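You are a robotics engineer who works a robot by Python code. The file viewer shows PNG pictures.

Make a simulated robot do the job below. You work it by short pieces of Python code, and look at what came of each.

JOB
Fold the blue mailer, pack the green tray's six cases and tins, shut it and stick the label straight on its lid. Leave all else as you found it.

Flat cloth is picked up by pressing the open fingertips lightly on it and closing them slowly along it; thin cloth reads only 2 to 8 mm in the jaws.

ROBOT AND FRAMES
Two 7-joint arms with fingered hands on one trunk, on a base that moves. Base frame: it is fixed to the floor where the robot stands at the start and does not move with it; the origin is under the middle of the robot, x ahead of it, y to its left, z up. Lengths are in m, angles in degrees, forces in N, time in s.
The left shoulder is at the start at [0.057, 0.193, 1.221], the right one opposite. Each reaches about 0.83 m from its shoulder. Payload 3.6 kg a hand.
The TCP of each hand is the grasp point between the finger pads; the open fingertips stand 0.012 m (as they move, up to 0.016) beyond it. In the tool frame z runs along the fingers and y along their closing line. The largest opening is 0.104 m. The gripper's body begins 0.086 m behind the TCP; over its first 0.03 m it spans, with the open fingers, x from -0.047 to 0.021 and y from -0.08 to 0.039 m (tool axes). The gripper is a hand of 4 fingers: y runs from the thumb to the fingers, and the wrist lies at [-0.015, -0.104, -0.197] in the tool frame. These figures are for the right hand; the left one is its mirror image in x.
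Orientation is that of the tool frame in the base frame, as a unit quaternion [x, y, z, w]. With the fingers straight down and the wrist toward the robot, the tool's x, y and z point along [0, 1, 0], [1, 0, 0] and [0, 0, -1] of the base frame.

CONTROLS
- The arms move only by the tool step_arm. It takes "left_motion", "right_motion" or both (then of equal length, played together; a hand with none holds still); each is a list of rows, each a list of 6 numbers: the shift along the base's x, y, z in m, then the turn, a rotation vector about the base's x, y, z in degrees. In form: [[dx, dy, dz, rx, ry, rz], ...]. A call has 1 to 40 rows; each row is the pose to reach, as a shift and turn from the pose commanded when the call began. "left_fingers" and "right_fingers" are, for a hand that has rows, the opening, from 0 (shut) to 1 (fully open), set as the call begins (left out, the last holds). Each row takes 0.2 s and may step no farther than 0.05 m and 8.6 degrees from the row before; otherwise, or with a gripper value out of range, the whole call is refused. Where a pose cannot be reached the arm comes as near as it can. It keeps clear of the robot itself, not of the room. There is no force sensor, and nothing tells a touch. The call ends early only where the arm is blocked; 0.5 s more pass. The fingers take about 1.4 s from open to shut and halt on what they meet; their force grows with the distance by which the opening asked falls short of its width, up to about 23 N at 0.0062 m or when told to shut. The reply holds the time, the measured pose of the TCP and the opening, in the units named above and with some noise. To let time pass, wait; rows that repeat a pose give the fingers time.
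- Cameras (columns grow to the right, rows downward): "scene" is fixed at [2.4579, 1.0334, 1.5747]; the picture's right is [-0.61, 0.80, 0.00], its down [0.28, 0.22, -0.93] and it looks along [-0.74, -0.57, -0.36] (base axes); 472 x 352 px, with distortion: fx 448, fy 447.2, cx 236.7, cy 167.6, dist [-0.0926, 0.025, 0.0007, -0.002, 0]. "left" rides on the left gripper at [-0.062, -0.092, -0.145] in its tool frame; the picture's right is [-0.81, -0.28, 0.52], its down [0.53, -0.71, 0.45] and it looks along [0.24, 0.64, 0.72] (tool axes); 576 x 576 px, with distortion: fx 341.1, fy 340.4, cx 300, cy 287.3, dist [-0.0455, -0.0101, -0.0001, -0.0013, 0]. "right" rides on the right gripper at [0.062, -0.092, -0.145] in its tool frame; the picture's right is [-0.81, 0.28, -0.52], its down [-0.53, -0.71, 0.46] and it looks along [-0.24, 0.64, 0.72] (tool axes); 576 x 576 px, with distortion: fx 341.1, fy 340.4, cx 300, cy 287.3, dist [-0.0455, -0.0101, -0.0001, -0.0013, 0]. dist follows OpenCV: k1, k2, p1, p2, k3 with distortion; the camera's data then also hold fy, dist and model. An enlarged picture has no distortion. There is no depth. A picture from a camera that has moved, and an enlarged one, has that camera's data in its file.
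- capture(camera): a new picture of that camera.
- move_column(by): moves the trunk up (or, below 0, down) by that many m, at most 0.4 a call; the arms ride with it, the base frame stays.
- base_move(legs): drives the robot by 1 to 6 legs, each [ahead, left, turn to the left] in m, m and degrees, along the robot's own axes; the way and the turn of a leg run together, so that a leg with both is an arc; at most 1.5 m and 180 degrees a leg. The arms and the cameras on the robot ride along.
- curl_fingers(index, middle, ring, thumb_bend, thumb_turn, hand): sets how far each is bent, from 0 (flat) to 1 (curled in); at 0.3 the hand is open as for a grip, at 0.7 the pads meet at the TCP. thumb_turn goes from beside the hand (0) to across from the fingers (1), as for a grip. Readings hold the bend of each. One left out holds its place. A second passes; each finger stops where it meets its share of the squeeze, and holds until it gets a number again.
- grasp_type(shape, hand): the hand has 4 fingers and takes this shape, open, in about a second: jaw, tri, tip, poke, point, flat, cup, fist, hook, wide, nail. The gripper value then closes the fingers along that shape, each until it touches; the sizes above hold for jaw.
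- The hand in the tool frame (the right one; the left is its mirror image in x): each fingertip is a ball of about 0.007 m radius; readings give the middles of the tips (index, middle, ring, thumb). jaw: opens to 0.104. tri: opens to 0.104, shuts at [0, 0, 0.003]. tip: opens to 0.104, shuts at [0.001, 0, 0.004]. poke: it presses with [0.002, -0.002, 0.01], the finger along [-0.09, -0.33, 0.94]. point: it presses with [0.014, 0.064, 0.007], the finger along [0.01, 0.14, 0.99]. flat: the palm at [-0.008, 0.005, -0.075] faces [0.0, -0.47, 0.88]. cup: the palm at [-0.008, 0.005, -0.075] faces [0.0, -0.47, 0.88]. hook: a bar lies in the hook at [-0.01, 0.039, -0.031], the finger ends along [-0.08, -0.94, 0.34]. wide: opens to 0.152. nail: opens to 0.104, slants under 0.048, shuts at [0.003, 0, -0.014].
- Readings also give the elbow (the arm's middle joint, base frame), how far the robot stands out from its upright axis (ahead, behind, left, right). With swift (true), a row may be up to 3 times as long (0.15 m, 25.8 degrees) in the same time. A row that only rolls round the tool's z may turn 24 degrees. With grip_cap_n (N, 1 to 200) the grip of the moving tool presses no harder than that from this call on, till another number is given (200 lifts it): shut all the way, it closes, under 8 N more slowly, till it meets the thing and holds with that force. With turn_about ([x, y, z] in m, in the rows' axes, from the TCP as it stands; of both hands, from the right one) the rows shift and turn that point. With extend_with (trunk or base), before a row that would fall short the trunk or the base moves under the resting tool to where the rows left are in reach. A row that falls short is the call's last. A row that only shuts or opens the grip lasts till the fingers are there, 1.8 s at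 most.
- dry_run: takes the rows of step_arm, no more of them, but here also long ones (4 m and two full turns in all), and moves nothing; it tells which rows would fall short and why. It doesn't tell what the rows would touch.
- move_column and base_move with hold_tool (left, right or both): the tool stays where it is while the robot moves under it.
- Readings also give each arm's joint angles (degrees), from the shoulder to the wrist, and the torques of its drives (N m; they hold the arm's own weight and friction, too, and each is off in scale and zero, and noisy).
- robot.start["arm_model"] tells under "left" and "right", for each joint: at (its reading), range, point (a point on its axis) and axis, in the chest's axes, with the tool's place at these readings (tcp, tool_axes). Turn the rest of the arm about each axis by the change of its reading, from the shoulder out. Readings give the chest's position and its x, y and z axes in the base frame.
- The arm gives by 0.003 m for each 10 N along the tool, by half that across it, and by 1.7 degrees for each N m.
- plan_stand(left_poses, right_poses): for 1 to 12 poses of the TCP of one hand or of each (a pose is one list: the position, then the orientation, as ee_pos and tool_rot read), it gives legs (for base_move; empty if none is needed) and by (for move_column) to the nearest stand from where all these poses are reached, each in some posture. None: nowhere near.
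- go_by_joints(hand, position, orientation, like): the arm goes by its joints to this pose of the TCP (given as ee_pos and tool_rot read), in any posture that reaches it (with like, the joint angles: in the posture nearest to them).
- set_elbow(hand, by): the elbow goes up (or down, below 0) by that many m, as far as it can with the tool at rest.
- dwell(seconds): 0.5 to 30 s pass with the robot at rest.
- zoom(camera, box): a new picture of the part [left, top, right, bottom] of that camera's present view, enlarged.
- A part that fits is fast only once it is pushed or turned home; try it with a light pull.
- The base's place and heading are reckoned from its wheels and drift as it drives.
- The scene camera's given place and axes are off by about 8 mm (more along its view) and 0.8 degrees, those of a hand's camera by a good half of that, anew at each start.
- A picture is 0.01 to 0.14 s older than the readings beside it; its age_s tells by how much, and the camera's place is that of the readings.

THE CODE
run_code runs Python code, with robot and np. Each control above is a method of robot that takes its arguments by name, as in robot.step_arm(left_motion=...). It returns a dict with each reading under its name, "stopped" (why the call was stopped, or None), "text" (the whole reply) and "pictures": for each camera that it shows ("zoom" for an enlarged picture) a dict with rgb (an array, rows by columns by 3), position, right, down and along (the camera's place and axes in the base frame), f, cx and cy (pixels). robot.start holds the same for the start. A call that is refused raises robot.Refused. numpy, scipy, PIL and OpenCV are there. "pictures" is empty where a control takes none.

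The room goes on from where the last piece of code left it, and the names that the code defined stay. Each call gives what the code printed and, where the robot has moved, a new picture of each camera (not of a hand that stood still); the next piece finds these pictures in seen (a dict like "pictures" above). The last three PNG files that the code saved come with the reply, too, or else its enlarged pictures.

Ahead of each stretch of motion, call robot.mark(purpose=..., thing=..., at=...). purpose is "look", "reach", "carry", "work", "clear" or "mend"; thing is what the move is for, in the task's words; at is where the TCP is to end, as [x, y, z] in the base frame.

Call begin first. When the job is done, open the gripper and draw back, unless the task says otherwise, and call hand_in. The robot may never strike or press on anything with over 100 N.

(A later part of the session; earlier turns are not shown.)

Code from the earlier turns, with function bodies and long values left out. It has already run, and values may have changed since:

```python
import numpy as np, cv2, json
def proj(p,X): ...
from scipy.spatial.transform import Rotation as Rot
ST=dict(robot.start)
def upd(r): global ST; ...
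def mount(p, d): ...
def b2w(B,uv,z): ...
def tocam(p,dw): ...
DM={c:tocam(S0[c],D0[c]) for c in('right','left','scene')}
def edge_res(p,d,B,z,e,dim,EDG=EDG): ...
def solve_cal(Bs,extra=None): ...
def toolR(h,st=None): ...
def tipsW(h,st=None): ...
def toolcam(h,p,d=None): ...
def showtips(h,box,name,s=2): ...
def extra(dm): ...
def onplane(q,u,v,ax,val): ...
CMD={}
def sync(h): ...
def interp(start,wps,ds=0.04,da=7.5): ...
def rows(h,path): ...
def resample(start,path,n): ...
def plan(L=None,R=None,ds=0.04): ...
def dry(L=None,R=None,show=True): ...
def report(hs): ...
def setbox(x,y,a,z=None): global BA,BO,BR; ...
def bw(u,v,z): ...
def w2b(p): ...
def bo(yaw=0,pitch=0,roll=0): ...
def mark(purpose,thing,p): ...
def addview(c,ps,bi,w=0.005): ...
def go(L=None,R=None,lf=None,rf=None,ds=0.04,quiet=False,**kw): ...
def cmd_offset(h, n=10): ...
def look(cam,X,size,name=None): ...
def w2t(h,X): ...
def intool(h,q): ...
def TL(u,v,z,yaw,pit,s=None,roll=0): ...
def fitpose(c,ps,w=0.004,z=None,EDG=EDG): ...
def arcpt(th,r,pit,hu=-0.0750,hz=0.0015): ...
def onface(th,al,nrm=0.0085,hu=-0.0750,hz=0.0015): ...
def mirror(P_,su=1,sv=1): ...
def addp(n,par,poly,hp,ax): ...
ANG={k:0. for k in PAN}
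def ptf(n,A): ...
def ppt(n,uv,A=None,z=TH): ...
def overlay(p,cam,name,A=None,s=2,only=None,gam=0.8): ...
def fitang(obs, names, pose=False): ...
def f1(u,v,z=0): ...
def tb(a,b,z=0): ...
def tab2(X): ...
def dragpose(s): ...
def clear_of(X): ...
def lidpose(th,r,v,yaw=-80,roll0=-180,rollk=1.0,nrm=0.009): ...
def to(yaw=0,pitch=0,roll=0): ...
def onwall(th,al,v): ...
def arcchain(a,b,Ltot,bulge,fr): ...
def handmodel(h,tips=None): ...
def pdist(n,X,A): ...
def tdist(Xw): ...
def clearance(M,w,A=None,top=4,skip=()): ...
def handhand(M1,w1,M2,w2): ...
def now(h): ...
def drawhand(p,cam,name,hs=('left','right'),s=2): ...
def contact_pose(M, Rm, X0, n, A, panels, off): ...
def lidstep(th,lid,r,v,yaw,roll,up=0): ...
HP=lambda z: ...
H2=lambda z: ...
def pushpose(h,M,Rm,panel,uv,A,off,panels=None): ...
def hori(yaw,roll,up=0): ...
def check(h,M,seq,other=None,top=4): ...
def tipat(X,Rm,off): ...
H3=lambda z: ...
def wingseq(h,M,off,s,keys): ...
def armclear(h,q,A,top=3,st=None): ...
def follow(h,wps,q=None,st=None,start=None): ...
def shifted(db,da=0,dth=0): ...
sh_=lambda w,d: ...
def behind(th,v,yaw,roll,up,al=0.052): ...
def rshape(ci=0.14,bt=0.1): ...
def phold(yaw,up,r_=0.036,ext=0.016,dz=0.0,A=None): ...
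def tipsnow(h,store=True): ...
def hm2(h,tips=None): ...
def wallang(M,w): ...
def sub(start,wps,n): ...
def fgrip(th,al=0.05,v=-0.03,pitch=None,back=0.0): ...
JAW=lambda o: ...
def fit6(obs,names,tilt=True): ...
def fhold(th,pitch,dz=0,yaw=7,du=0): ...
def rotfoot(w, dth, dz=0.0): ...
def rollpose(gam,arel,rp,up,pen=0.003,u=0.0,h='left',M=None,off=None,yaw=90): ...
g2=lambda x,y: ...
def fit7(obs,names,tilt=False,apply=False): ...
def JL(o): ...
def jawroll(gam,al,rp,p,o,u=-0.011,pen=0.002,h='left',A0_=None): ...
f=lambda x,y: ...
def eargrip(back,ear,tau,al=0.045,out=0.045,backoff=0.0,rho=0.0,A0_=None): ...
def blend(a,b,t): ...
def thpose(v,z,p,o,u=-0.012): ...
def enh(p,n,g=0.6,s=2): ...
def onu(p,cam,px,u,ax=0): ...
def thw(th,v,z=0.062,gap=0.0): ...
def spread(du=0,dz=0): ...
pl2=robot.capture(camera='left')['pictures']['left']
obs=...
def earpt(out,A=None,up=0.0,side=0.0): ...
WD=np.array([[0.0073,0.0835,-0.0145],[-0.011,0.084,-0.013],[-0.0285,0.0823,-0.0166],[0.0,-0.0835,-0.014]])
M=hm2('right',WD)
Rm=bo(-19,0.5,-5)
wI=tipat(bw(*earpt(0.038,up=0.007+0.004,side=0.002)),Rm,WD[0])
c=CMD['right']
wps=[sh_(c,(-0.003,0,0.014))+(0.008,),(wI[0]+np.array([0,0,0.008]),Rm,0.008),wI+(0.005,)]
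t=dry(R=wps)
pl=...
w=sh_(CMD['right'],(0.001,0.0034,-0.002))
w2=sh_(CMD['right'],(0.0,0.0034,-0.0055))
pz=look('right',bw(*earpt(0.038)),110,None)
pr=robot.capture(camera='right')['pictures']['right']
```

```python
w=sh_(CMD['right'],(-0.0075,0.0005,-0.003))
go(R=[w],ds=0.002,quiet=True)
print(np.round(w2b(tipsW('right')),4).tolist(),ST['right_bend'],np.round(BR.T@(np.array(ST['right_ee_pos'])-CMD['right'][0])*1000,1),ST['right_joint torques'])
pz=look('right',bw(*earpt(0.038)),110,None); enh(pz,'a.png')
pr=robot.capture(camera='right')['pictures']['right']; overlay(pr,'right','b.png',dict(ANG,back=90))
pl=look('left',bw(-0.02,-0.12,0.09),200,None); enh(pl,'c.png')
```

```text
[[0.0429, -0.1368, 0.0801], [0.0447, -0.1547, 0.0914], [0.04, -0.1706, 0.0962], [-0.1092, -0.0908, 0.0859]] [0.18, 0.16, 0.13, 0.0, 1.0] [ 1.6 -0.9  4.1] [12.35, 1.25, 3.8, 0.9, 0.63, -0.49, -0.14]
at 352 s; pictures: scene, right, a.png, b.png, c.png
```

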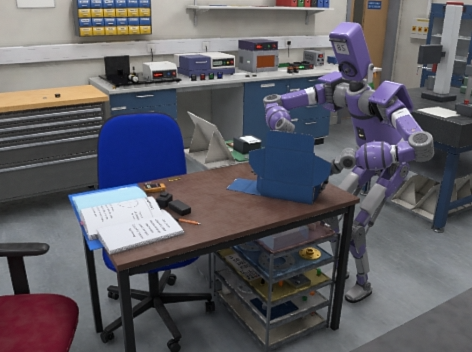

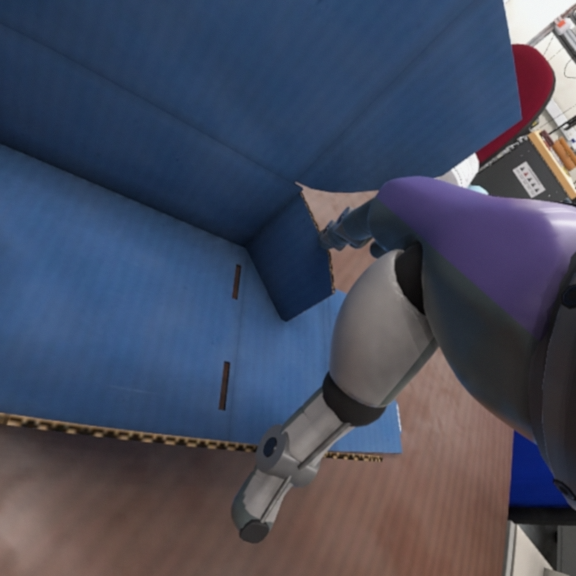

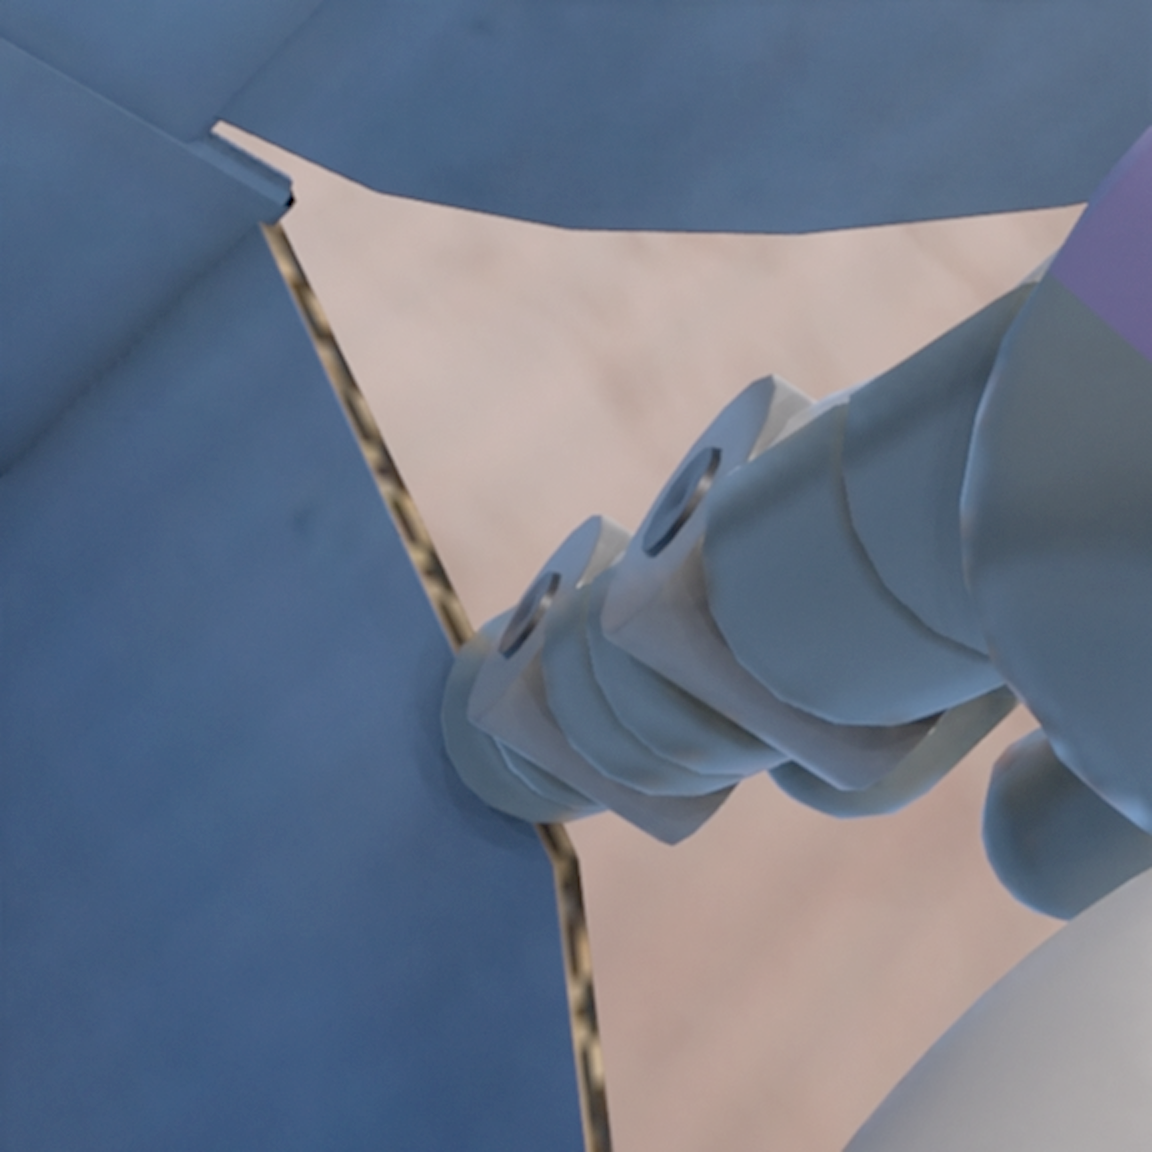

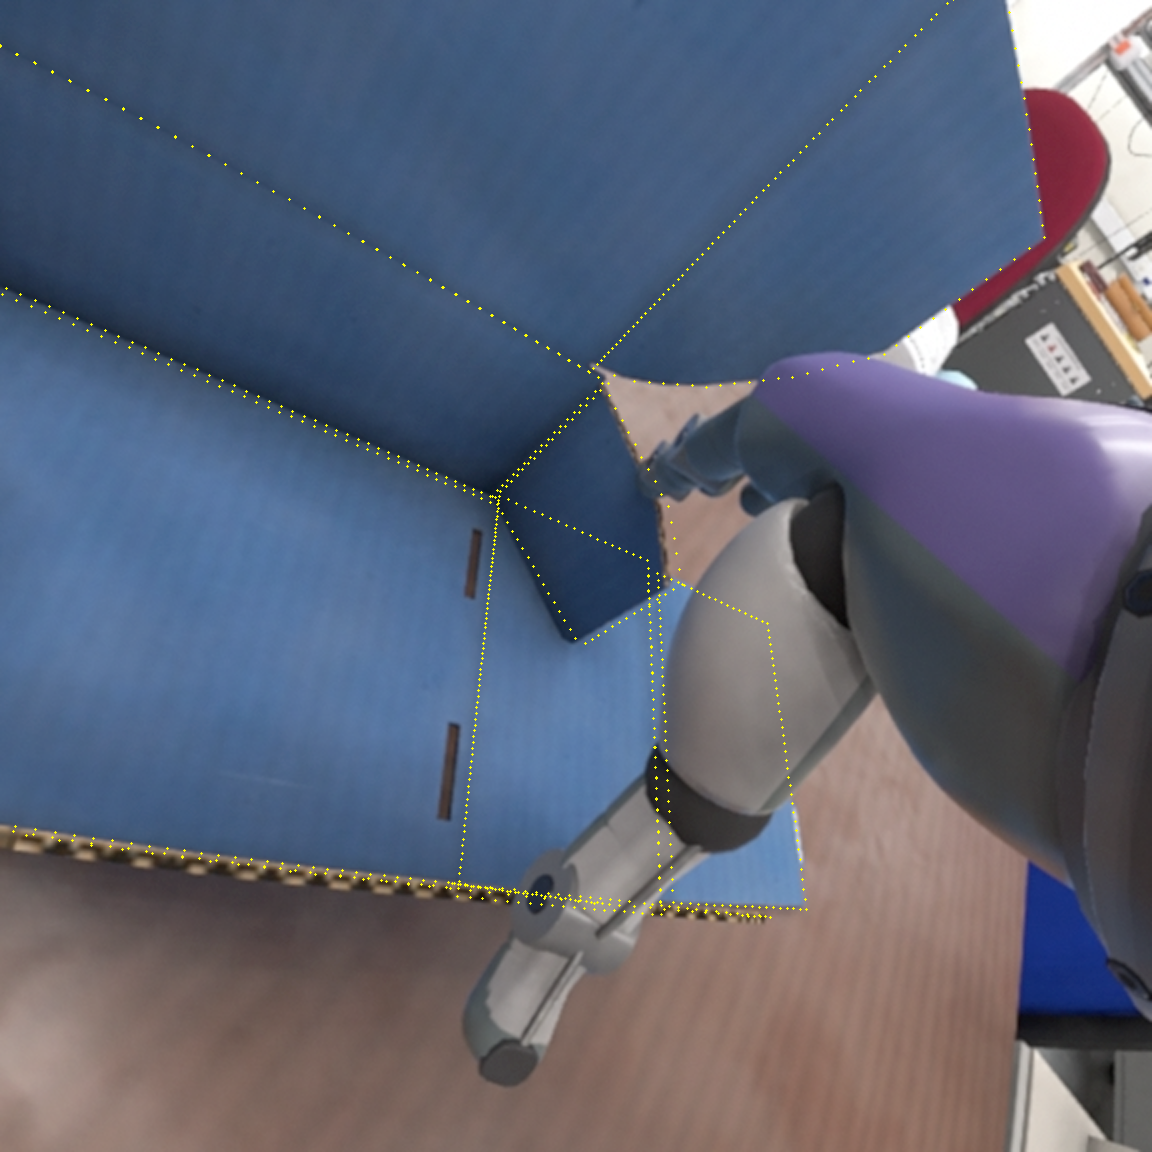

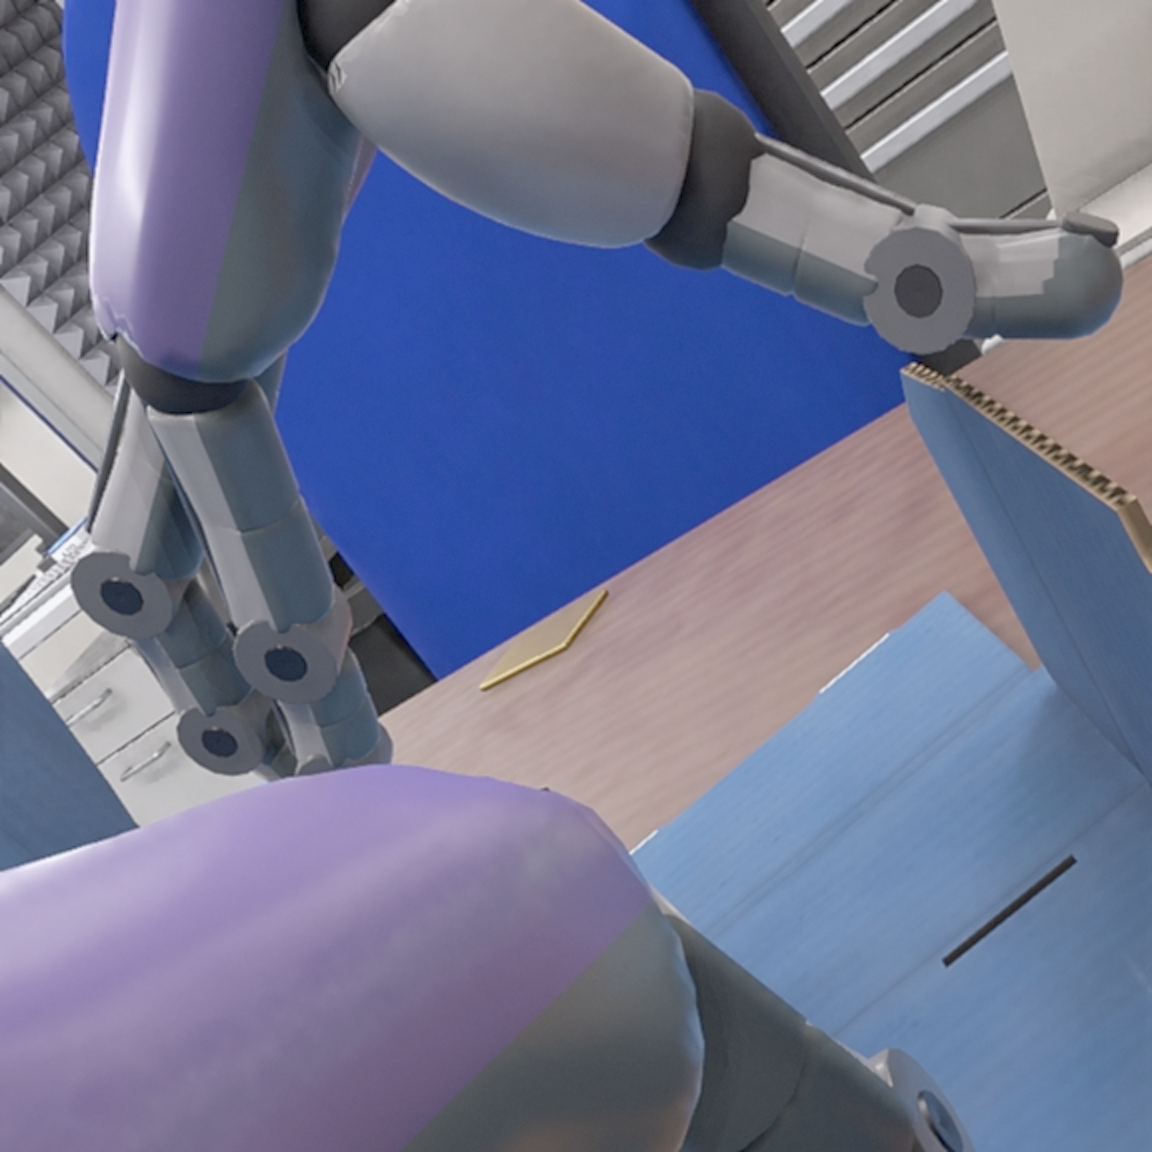

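```python
mark('work','front wall of the mailer',CMD['right'][0])
r=upd(robot.curl_fingers(hand='right',thumb_bend=0.40))
print(ST['time'],np.round(w2b(tipsW('right')),4).tolist(),ST['right_bend'],np.round(BR.T@(np.array(ST['right_ee_pos'])-CMD['right'][0])*1000,1))
pr=robot.capture(camera='right')['pictures']['right']; overlay(pr,'right','b.png',dict(ANG,back=90,front=90))
pl=look('left',bw(-0.02,-0.12,0.09),200,None); enh(pl,'c.png')
pl2=robot.capture(camera='left')['pictures']['left']; overlay(pl2,'left','a.png',dict(ANG,front=90,back=90))
```

```text
353.6 [[0.0425, -0.1368, 0.0795], [0.0443, -0.1547, 0.0908], [0.0395, -0.1707, 0.0956], [-0.0938, -0.1173, 0.0757]] [0.18, 0.16, 0.13, 0.08, 1.0] [ 1.2 -0.8  3.6]
at 354 s; pictures: scene, right, b.png, c.png, a.png
```

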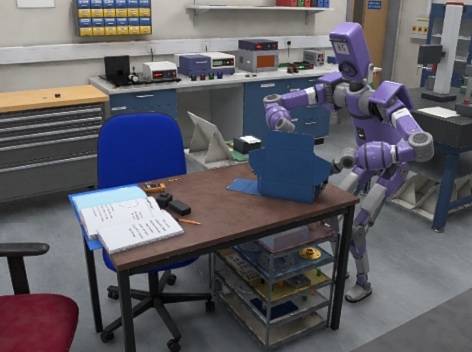

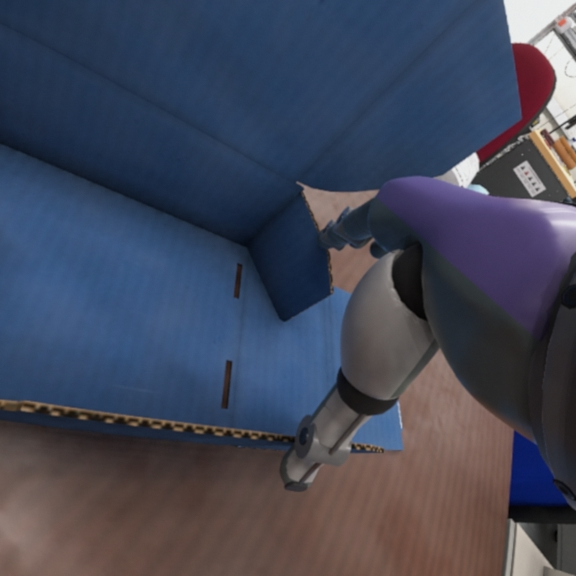

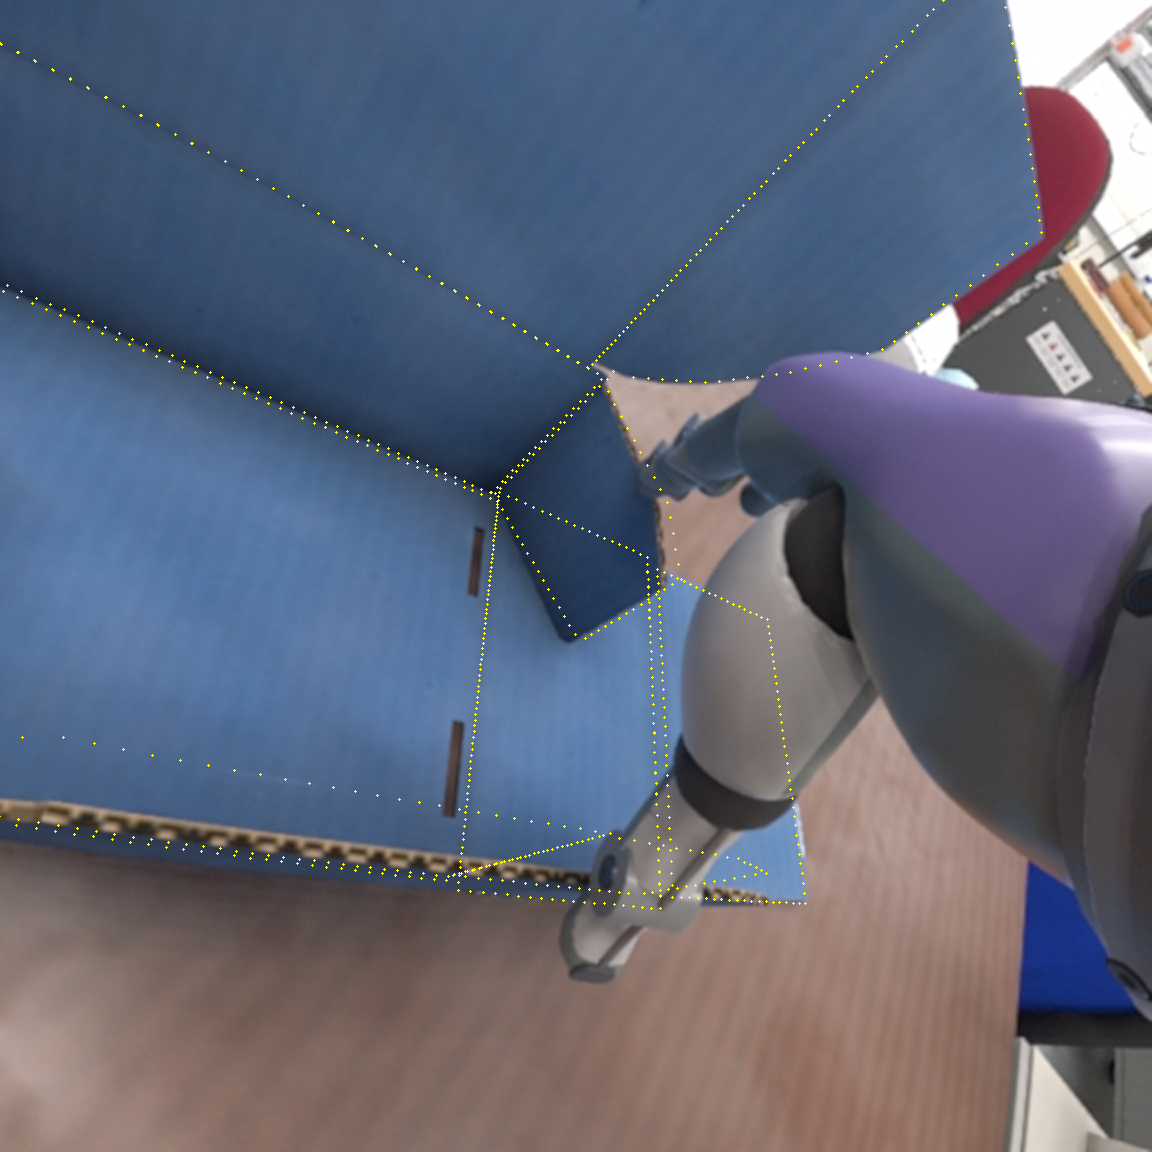

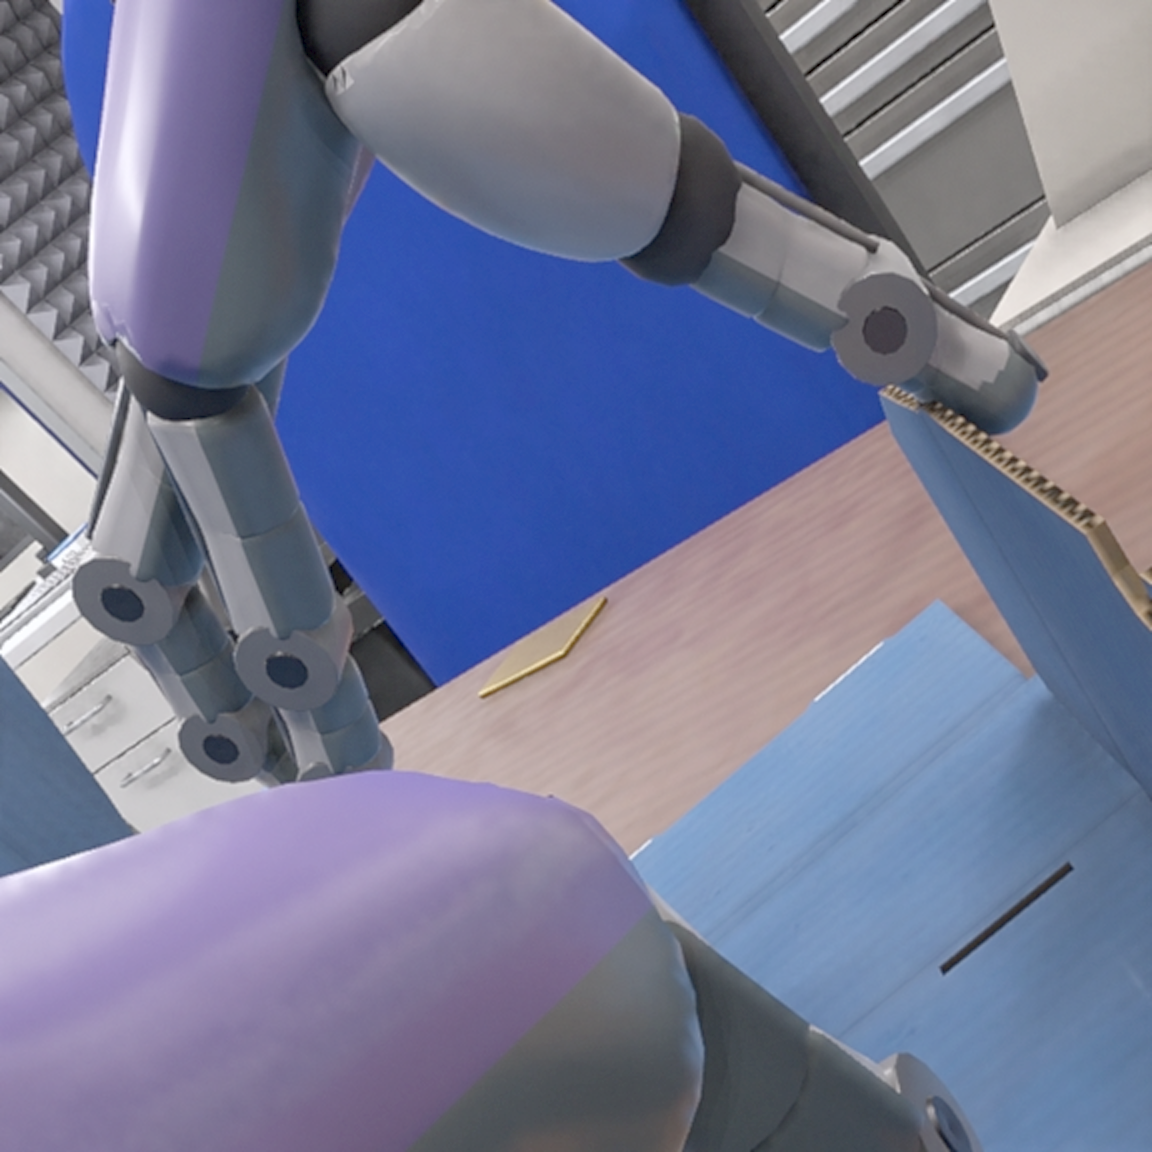

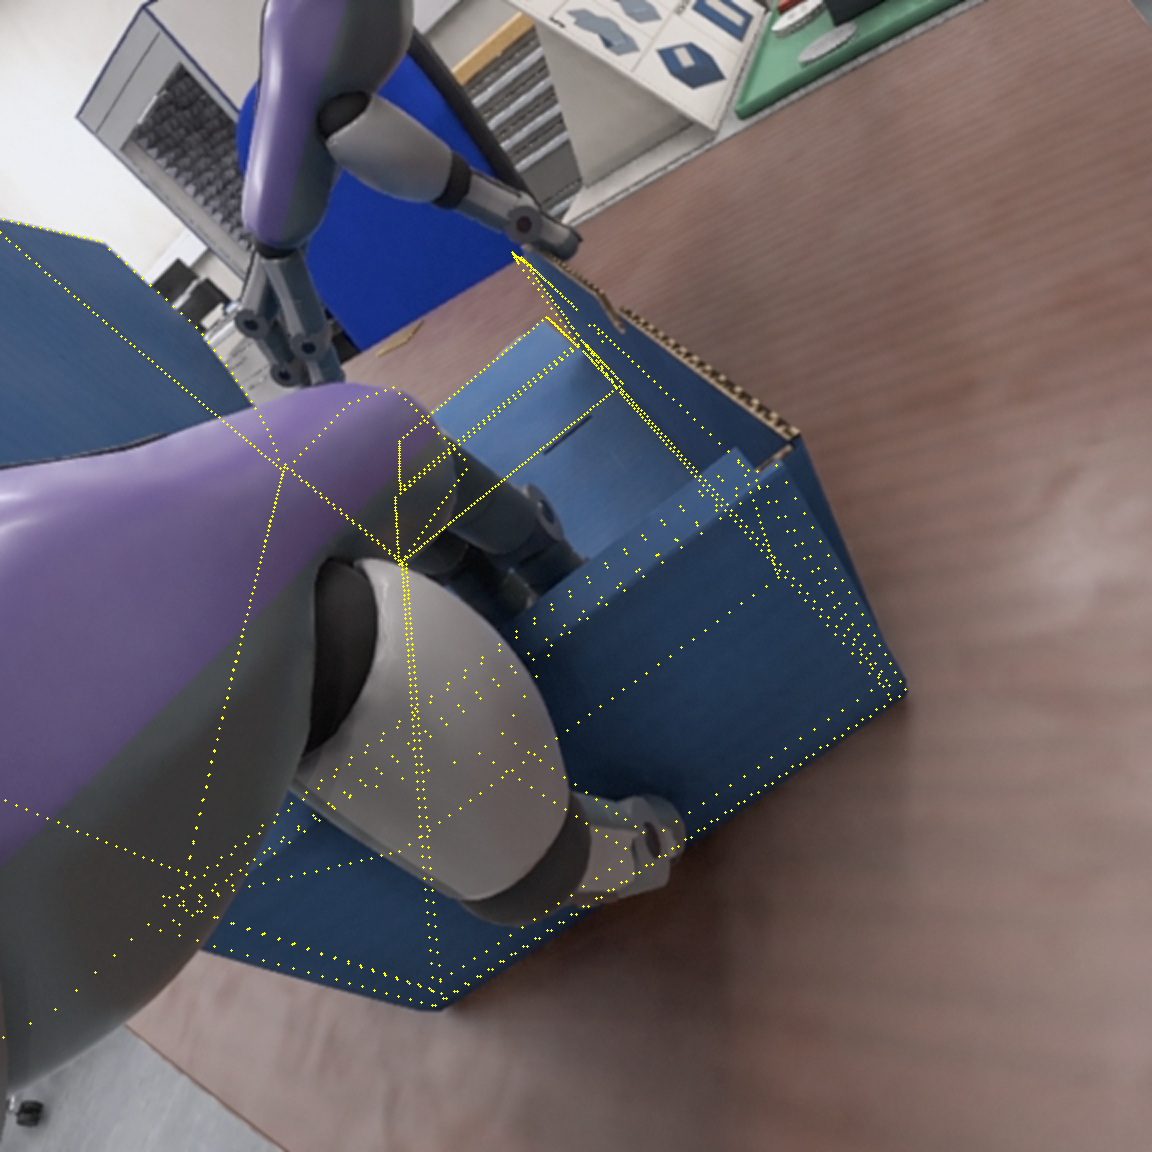

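```python
r=upd(robot.dwell(seconds=1.2))
print(ST['time'],np.round(w2b(tipsW('right')),4).tolist(),ST['right_bend'],ST['right_fingertips'][3],np.round(BR.T@(np.array(ST['right_ee_pos'])-CMD['right'][0])*1000,1))
pr=robot.capture(camera='right')['pictures']['right']; overlay(pr,'right','b.png',dict(ANG,back=90,front=90))
pl2=robot.capture(camera='left')['pictures']['left']; overlay(pl2,'left','a.png',dict(ANG,front=90,back=90))
```

```text
354.8 [[0.0424, -0.137, 0.0795], [0.0442, -0.155, 0.0908], [0.0395, -0.171, 0.0956], [-0.0936, -0.1178, 0.0754]] [0.18, 0.16, 0.13, 0.11, 1.0] [-0.0194, -0.0604, -0.0029] [ 1.2 -1.1  3.6]
at 355 s; pictures: scene, b.png, a.png
```

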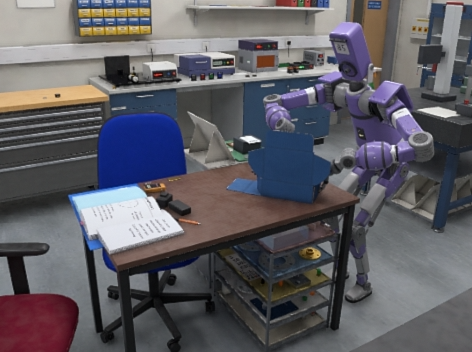

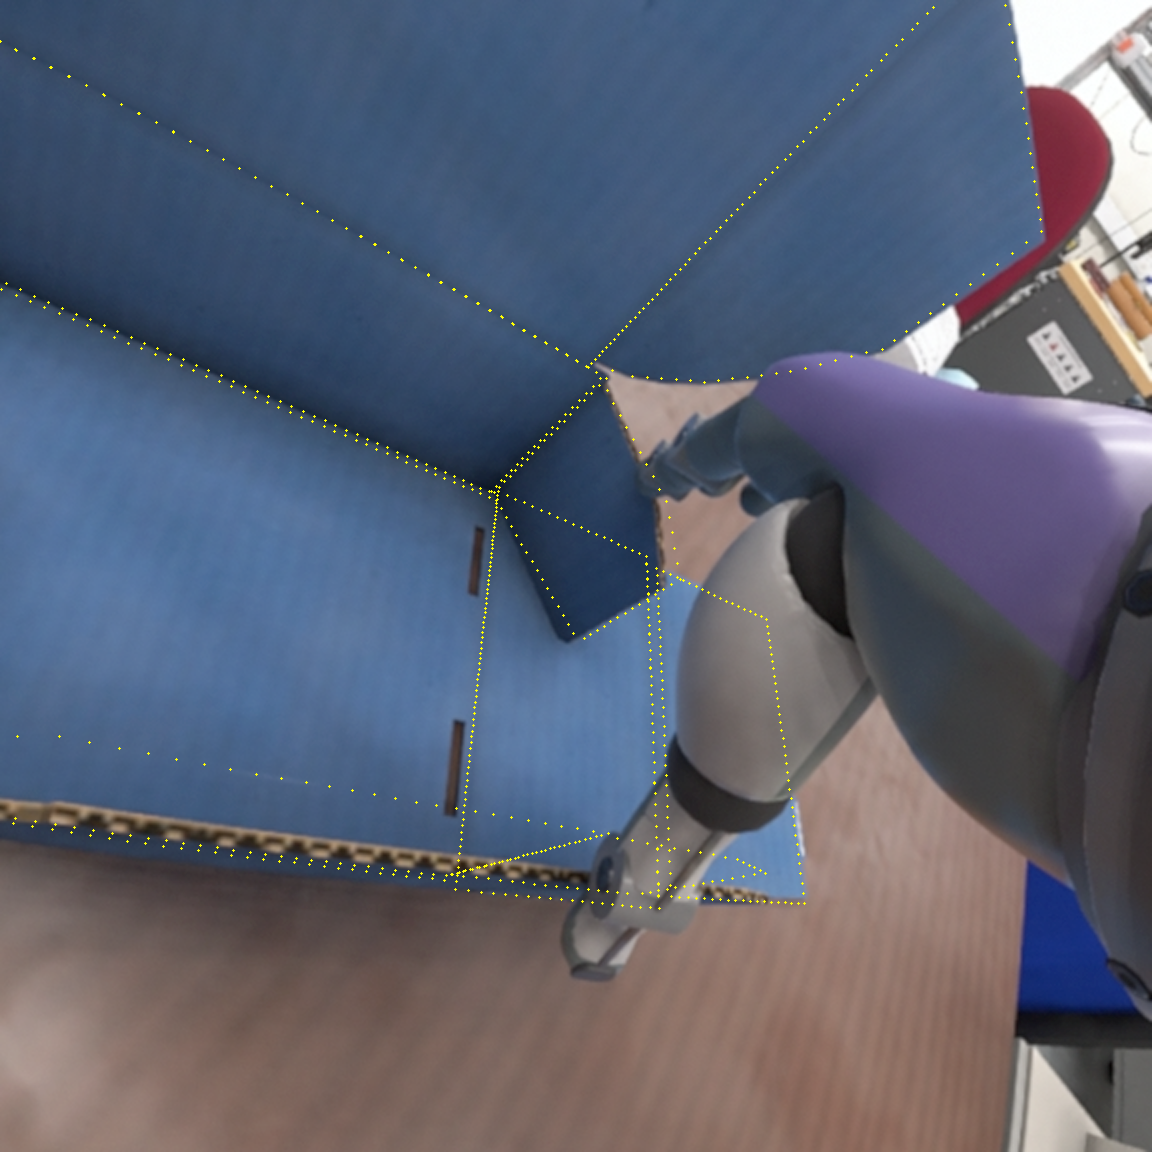

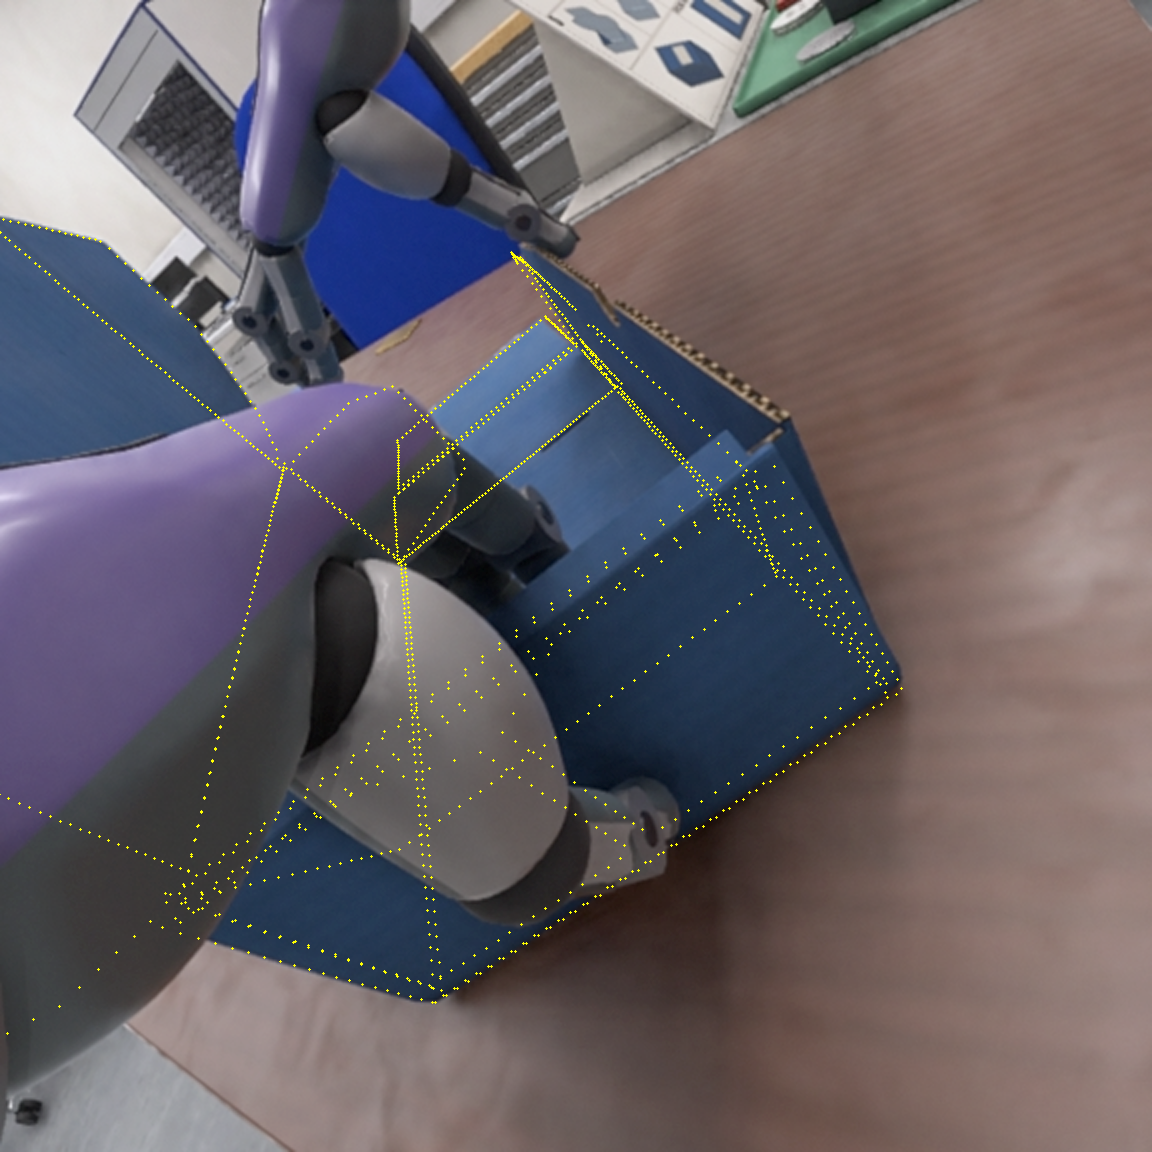

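```python
print(ST['left_bend'],ST['left_opening'],np.round(w2b(tipsW('left')),4).tolist())
def rotabout(w,X,axis,deg):
    Rr=Rot.from_rotvec(np.array(axis)/np.linalg.norm(axis)*np.radians(deg)).as_matrix(); return (X+Rr@(w[0]-X),Rr@w[1])
c=CMD['right']; X=tipsW('right')[0]
w=rotabout(c,X,c[1][:,0],2.2); w=(w[0]+BR@np.array([0.001,0,-0.0005]),w[1])
print(np.round(w2b(w[0]+w[1]@np.array(ST['right_fingertips'][3]))-w2b(c[0]+c[1]@np.array(ST['right_fingertips'][3])),4))
go(R=[w],ds=0.001,quiet=True)
print(ST['time'],np.round(w2b(tipsW('right')),4).tolist(),ST['right_bend'],ST['right_fingertips'][3],np.round(BR.T@(np.array(ST['right_ee_pos'])-CMD['right'][0])*1000,1))
pr=robot.capture(camera='right')['pictures']['right']; overlay(pr,'right','b.png',dict(ANG,back=90,front=90))
pl2=robot.capture(camera='left')['pictures']['left']; overlay(pl2,'left','a.png',dict(ANG,front=90,back=90))
pl=look('left',bw(-0.06,-0.12,0.09),110,None); enh(pl,'c.png')
```

```text
[0.58, 0.59, 0.6, 0.56, 1.0] 0.0359 [[-0.0244, 0.0803, 0.0388], [-0.0076, 0.0786, 0.0381], [0.009, 0.078, 0.0406], [-0.0146, 0.1247, 0.0308]]
[0.0009 0.0005 0.0047]
356.1 [[0.0431, -0.136, 0.0807], [0.0448, -0.1536, 0.091], [0.0401, -0.1695, 0.0958], [-0.0939, -0.12, 0.0824]] [0.18, 0.16, 0.13, 0.08, 1.0] [-0.0244, -0.0595, -0.0038] [0.8 0.8 4.6]
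at 356 s; pictures: scene, b.png, a.png, c.png
```

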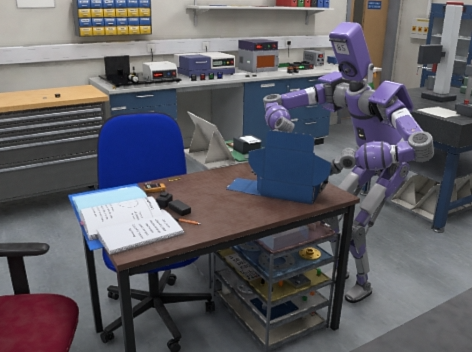

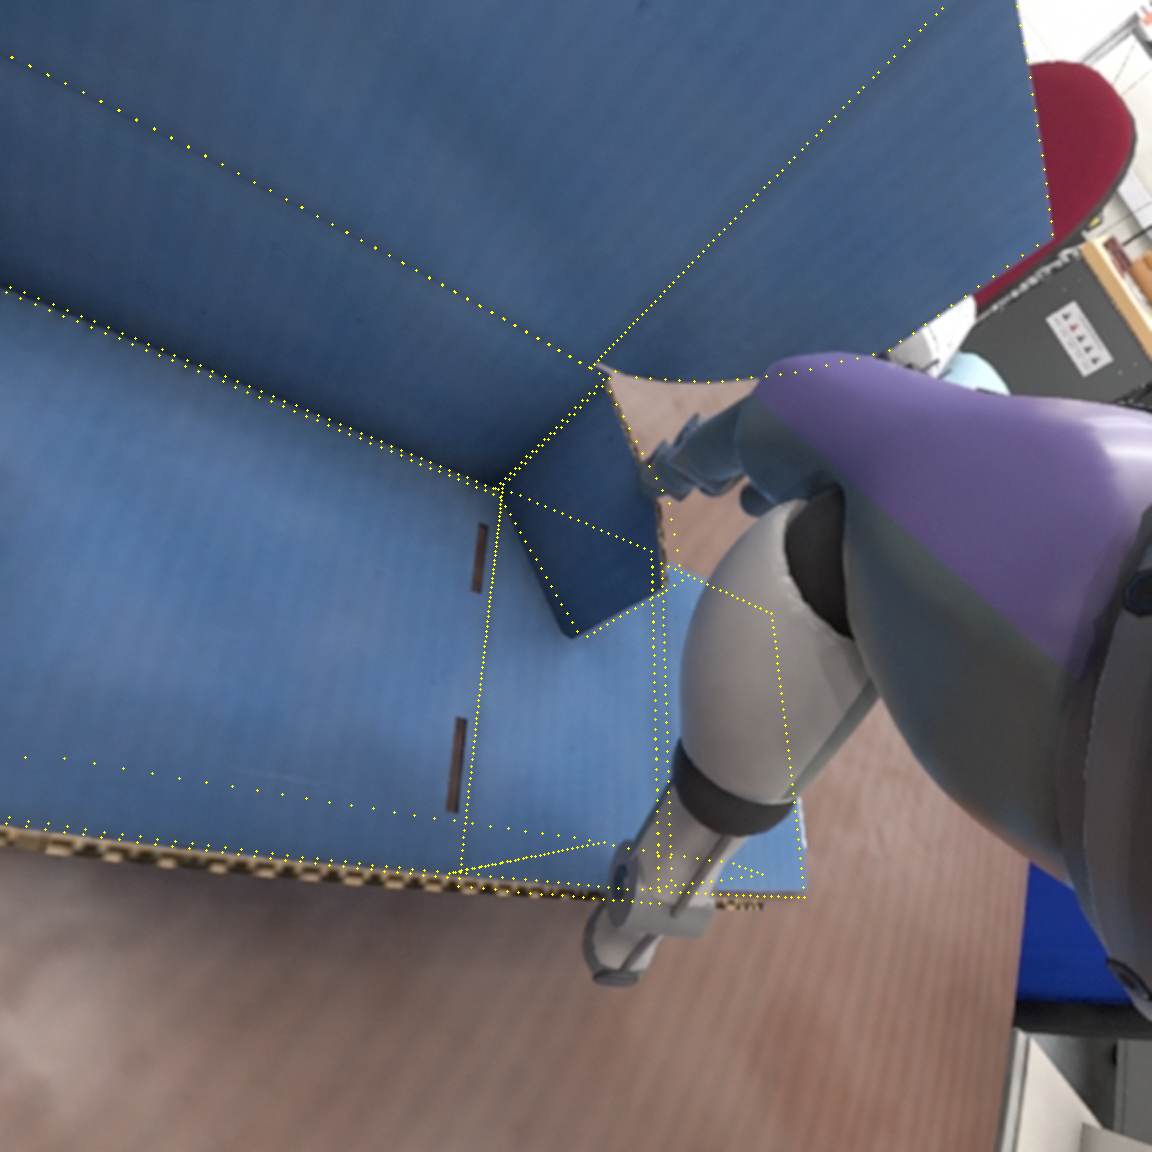

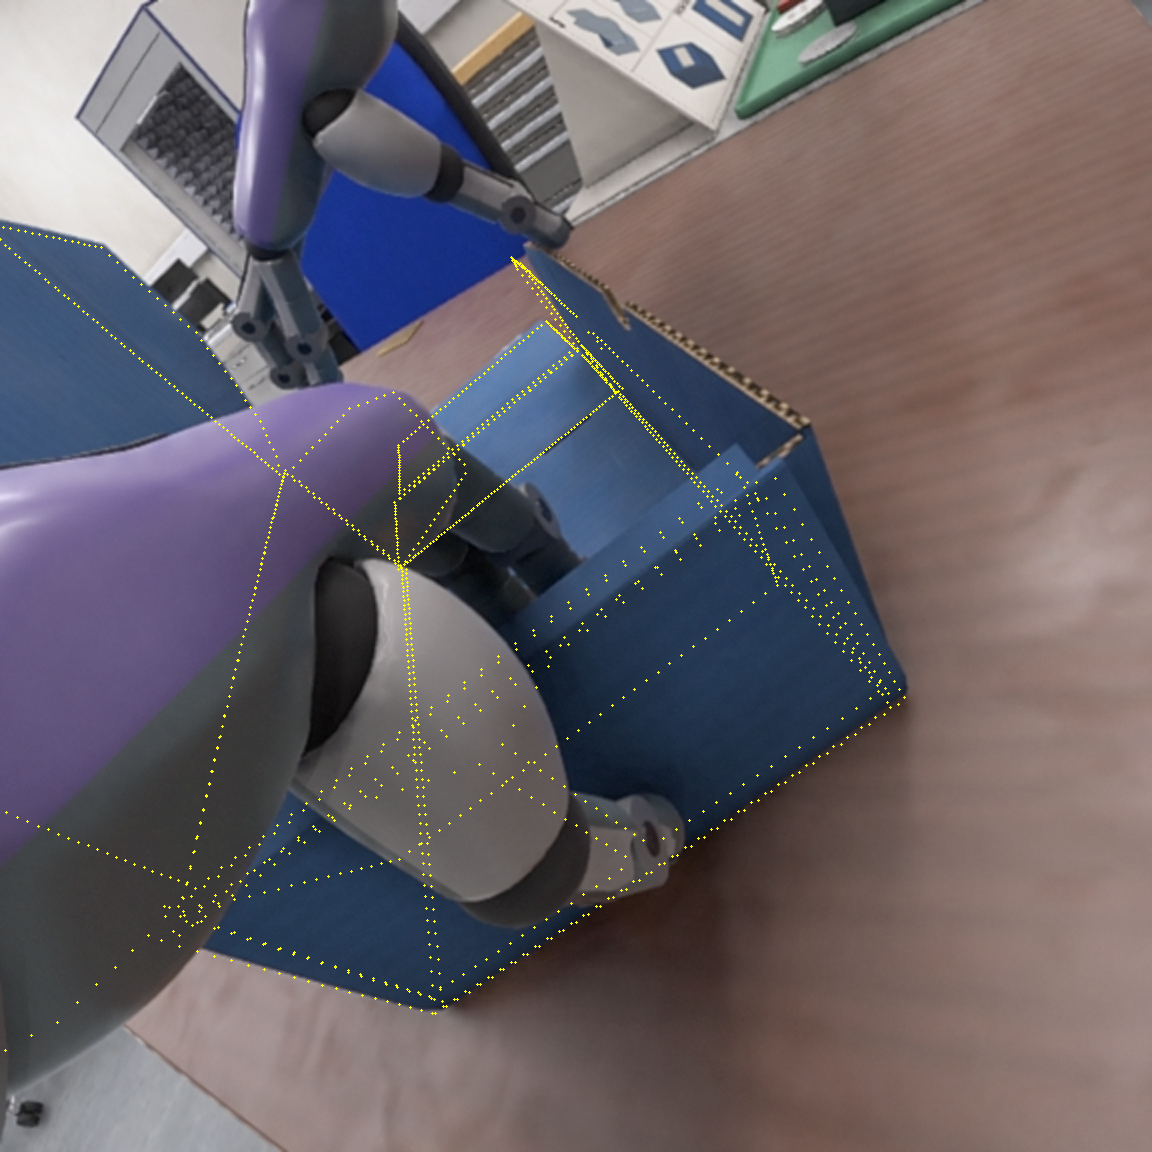

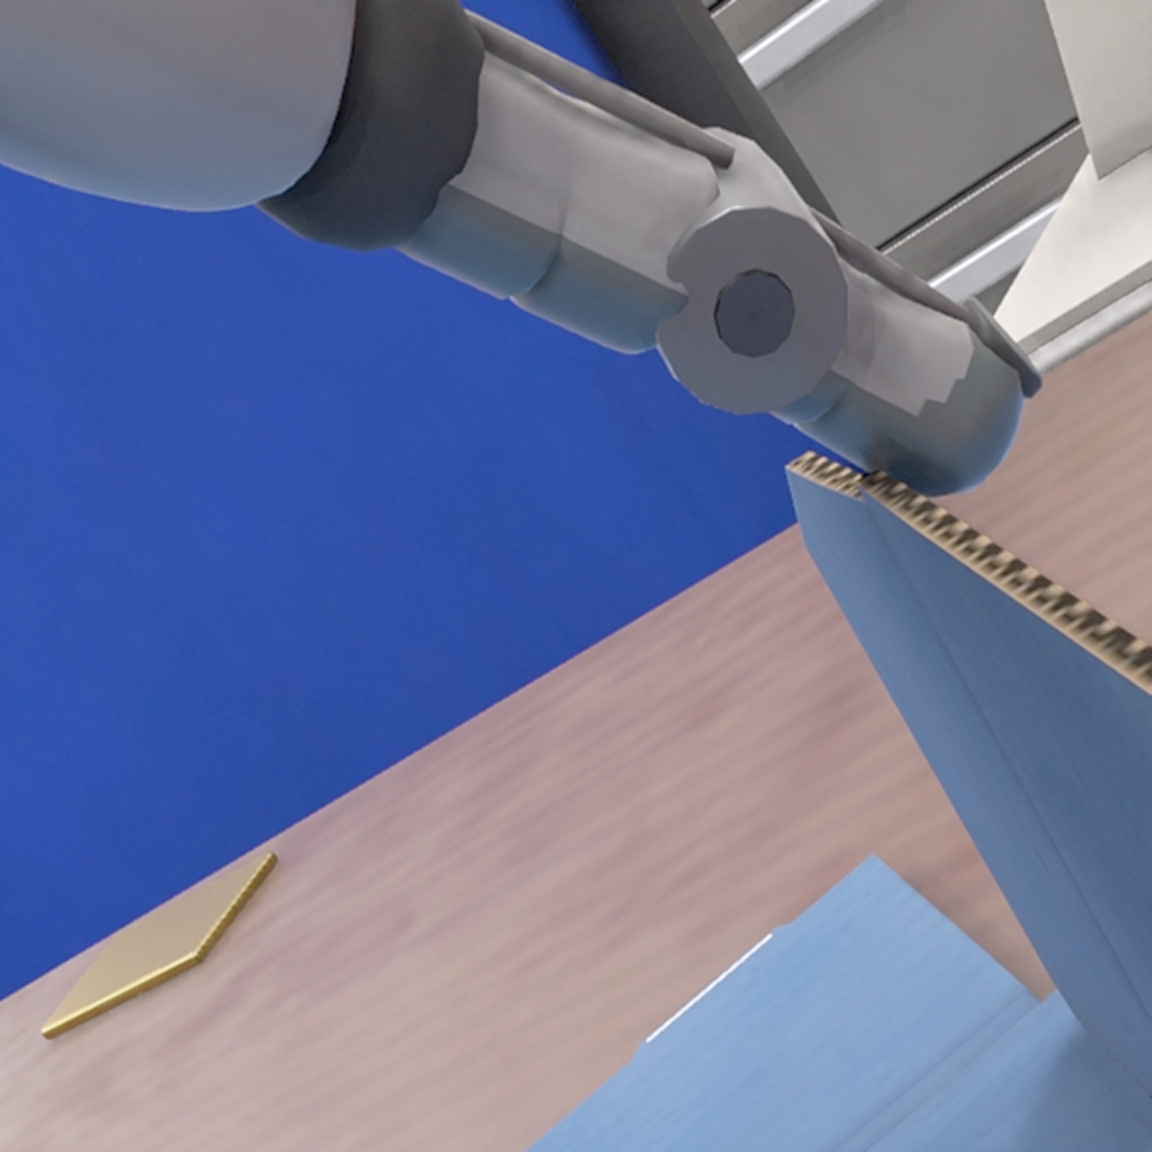

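```python
r=upd(robot.curl_fingers(hand='right',thumb_bend=0.35,thumb_turn=0.96))
print(ST['time'],np.round(w2b(tipsW('right')),4).tolist(),ST['right_bend'],ST['right_fingertips'][3],np.round(BR.T@(np.array(ST['right_ee_pos'])-CMD['right'][0])*1000,1))
pr=robot.capture(camera='right')['pictures']['right']; overlay(pr,'right','b.png',dict(ANG,back=90,front=90))
pl2=robot.capture(camera='left')['pictures']['left']; overlay(pl2,'left','a.png',dict(ANG,front=90,back=90))
pl=look('left',bw(-0.06,-0.12,0.09),110,None); enh(pl,'c.png')
```

```text
357.2 [[0.0436, -0.1353, 0.0807], [0.0444, -0.1536, 0.0905], [0.0397, -0.1696, 0.0952], [-0.0842, -0.1105, 0.0757]] [0.18, 0.16, 0.13, 0.33, 1.0] [-0.0116, -0.053, 0.0018] [0.3 0.9 4.4]
at 357 s; pictures: scene, right, b.png, a.png, c.png
```

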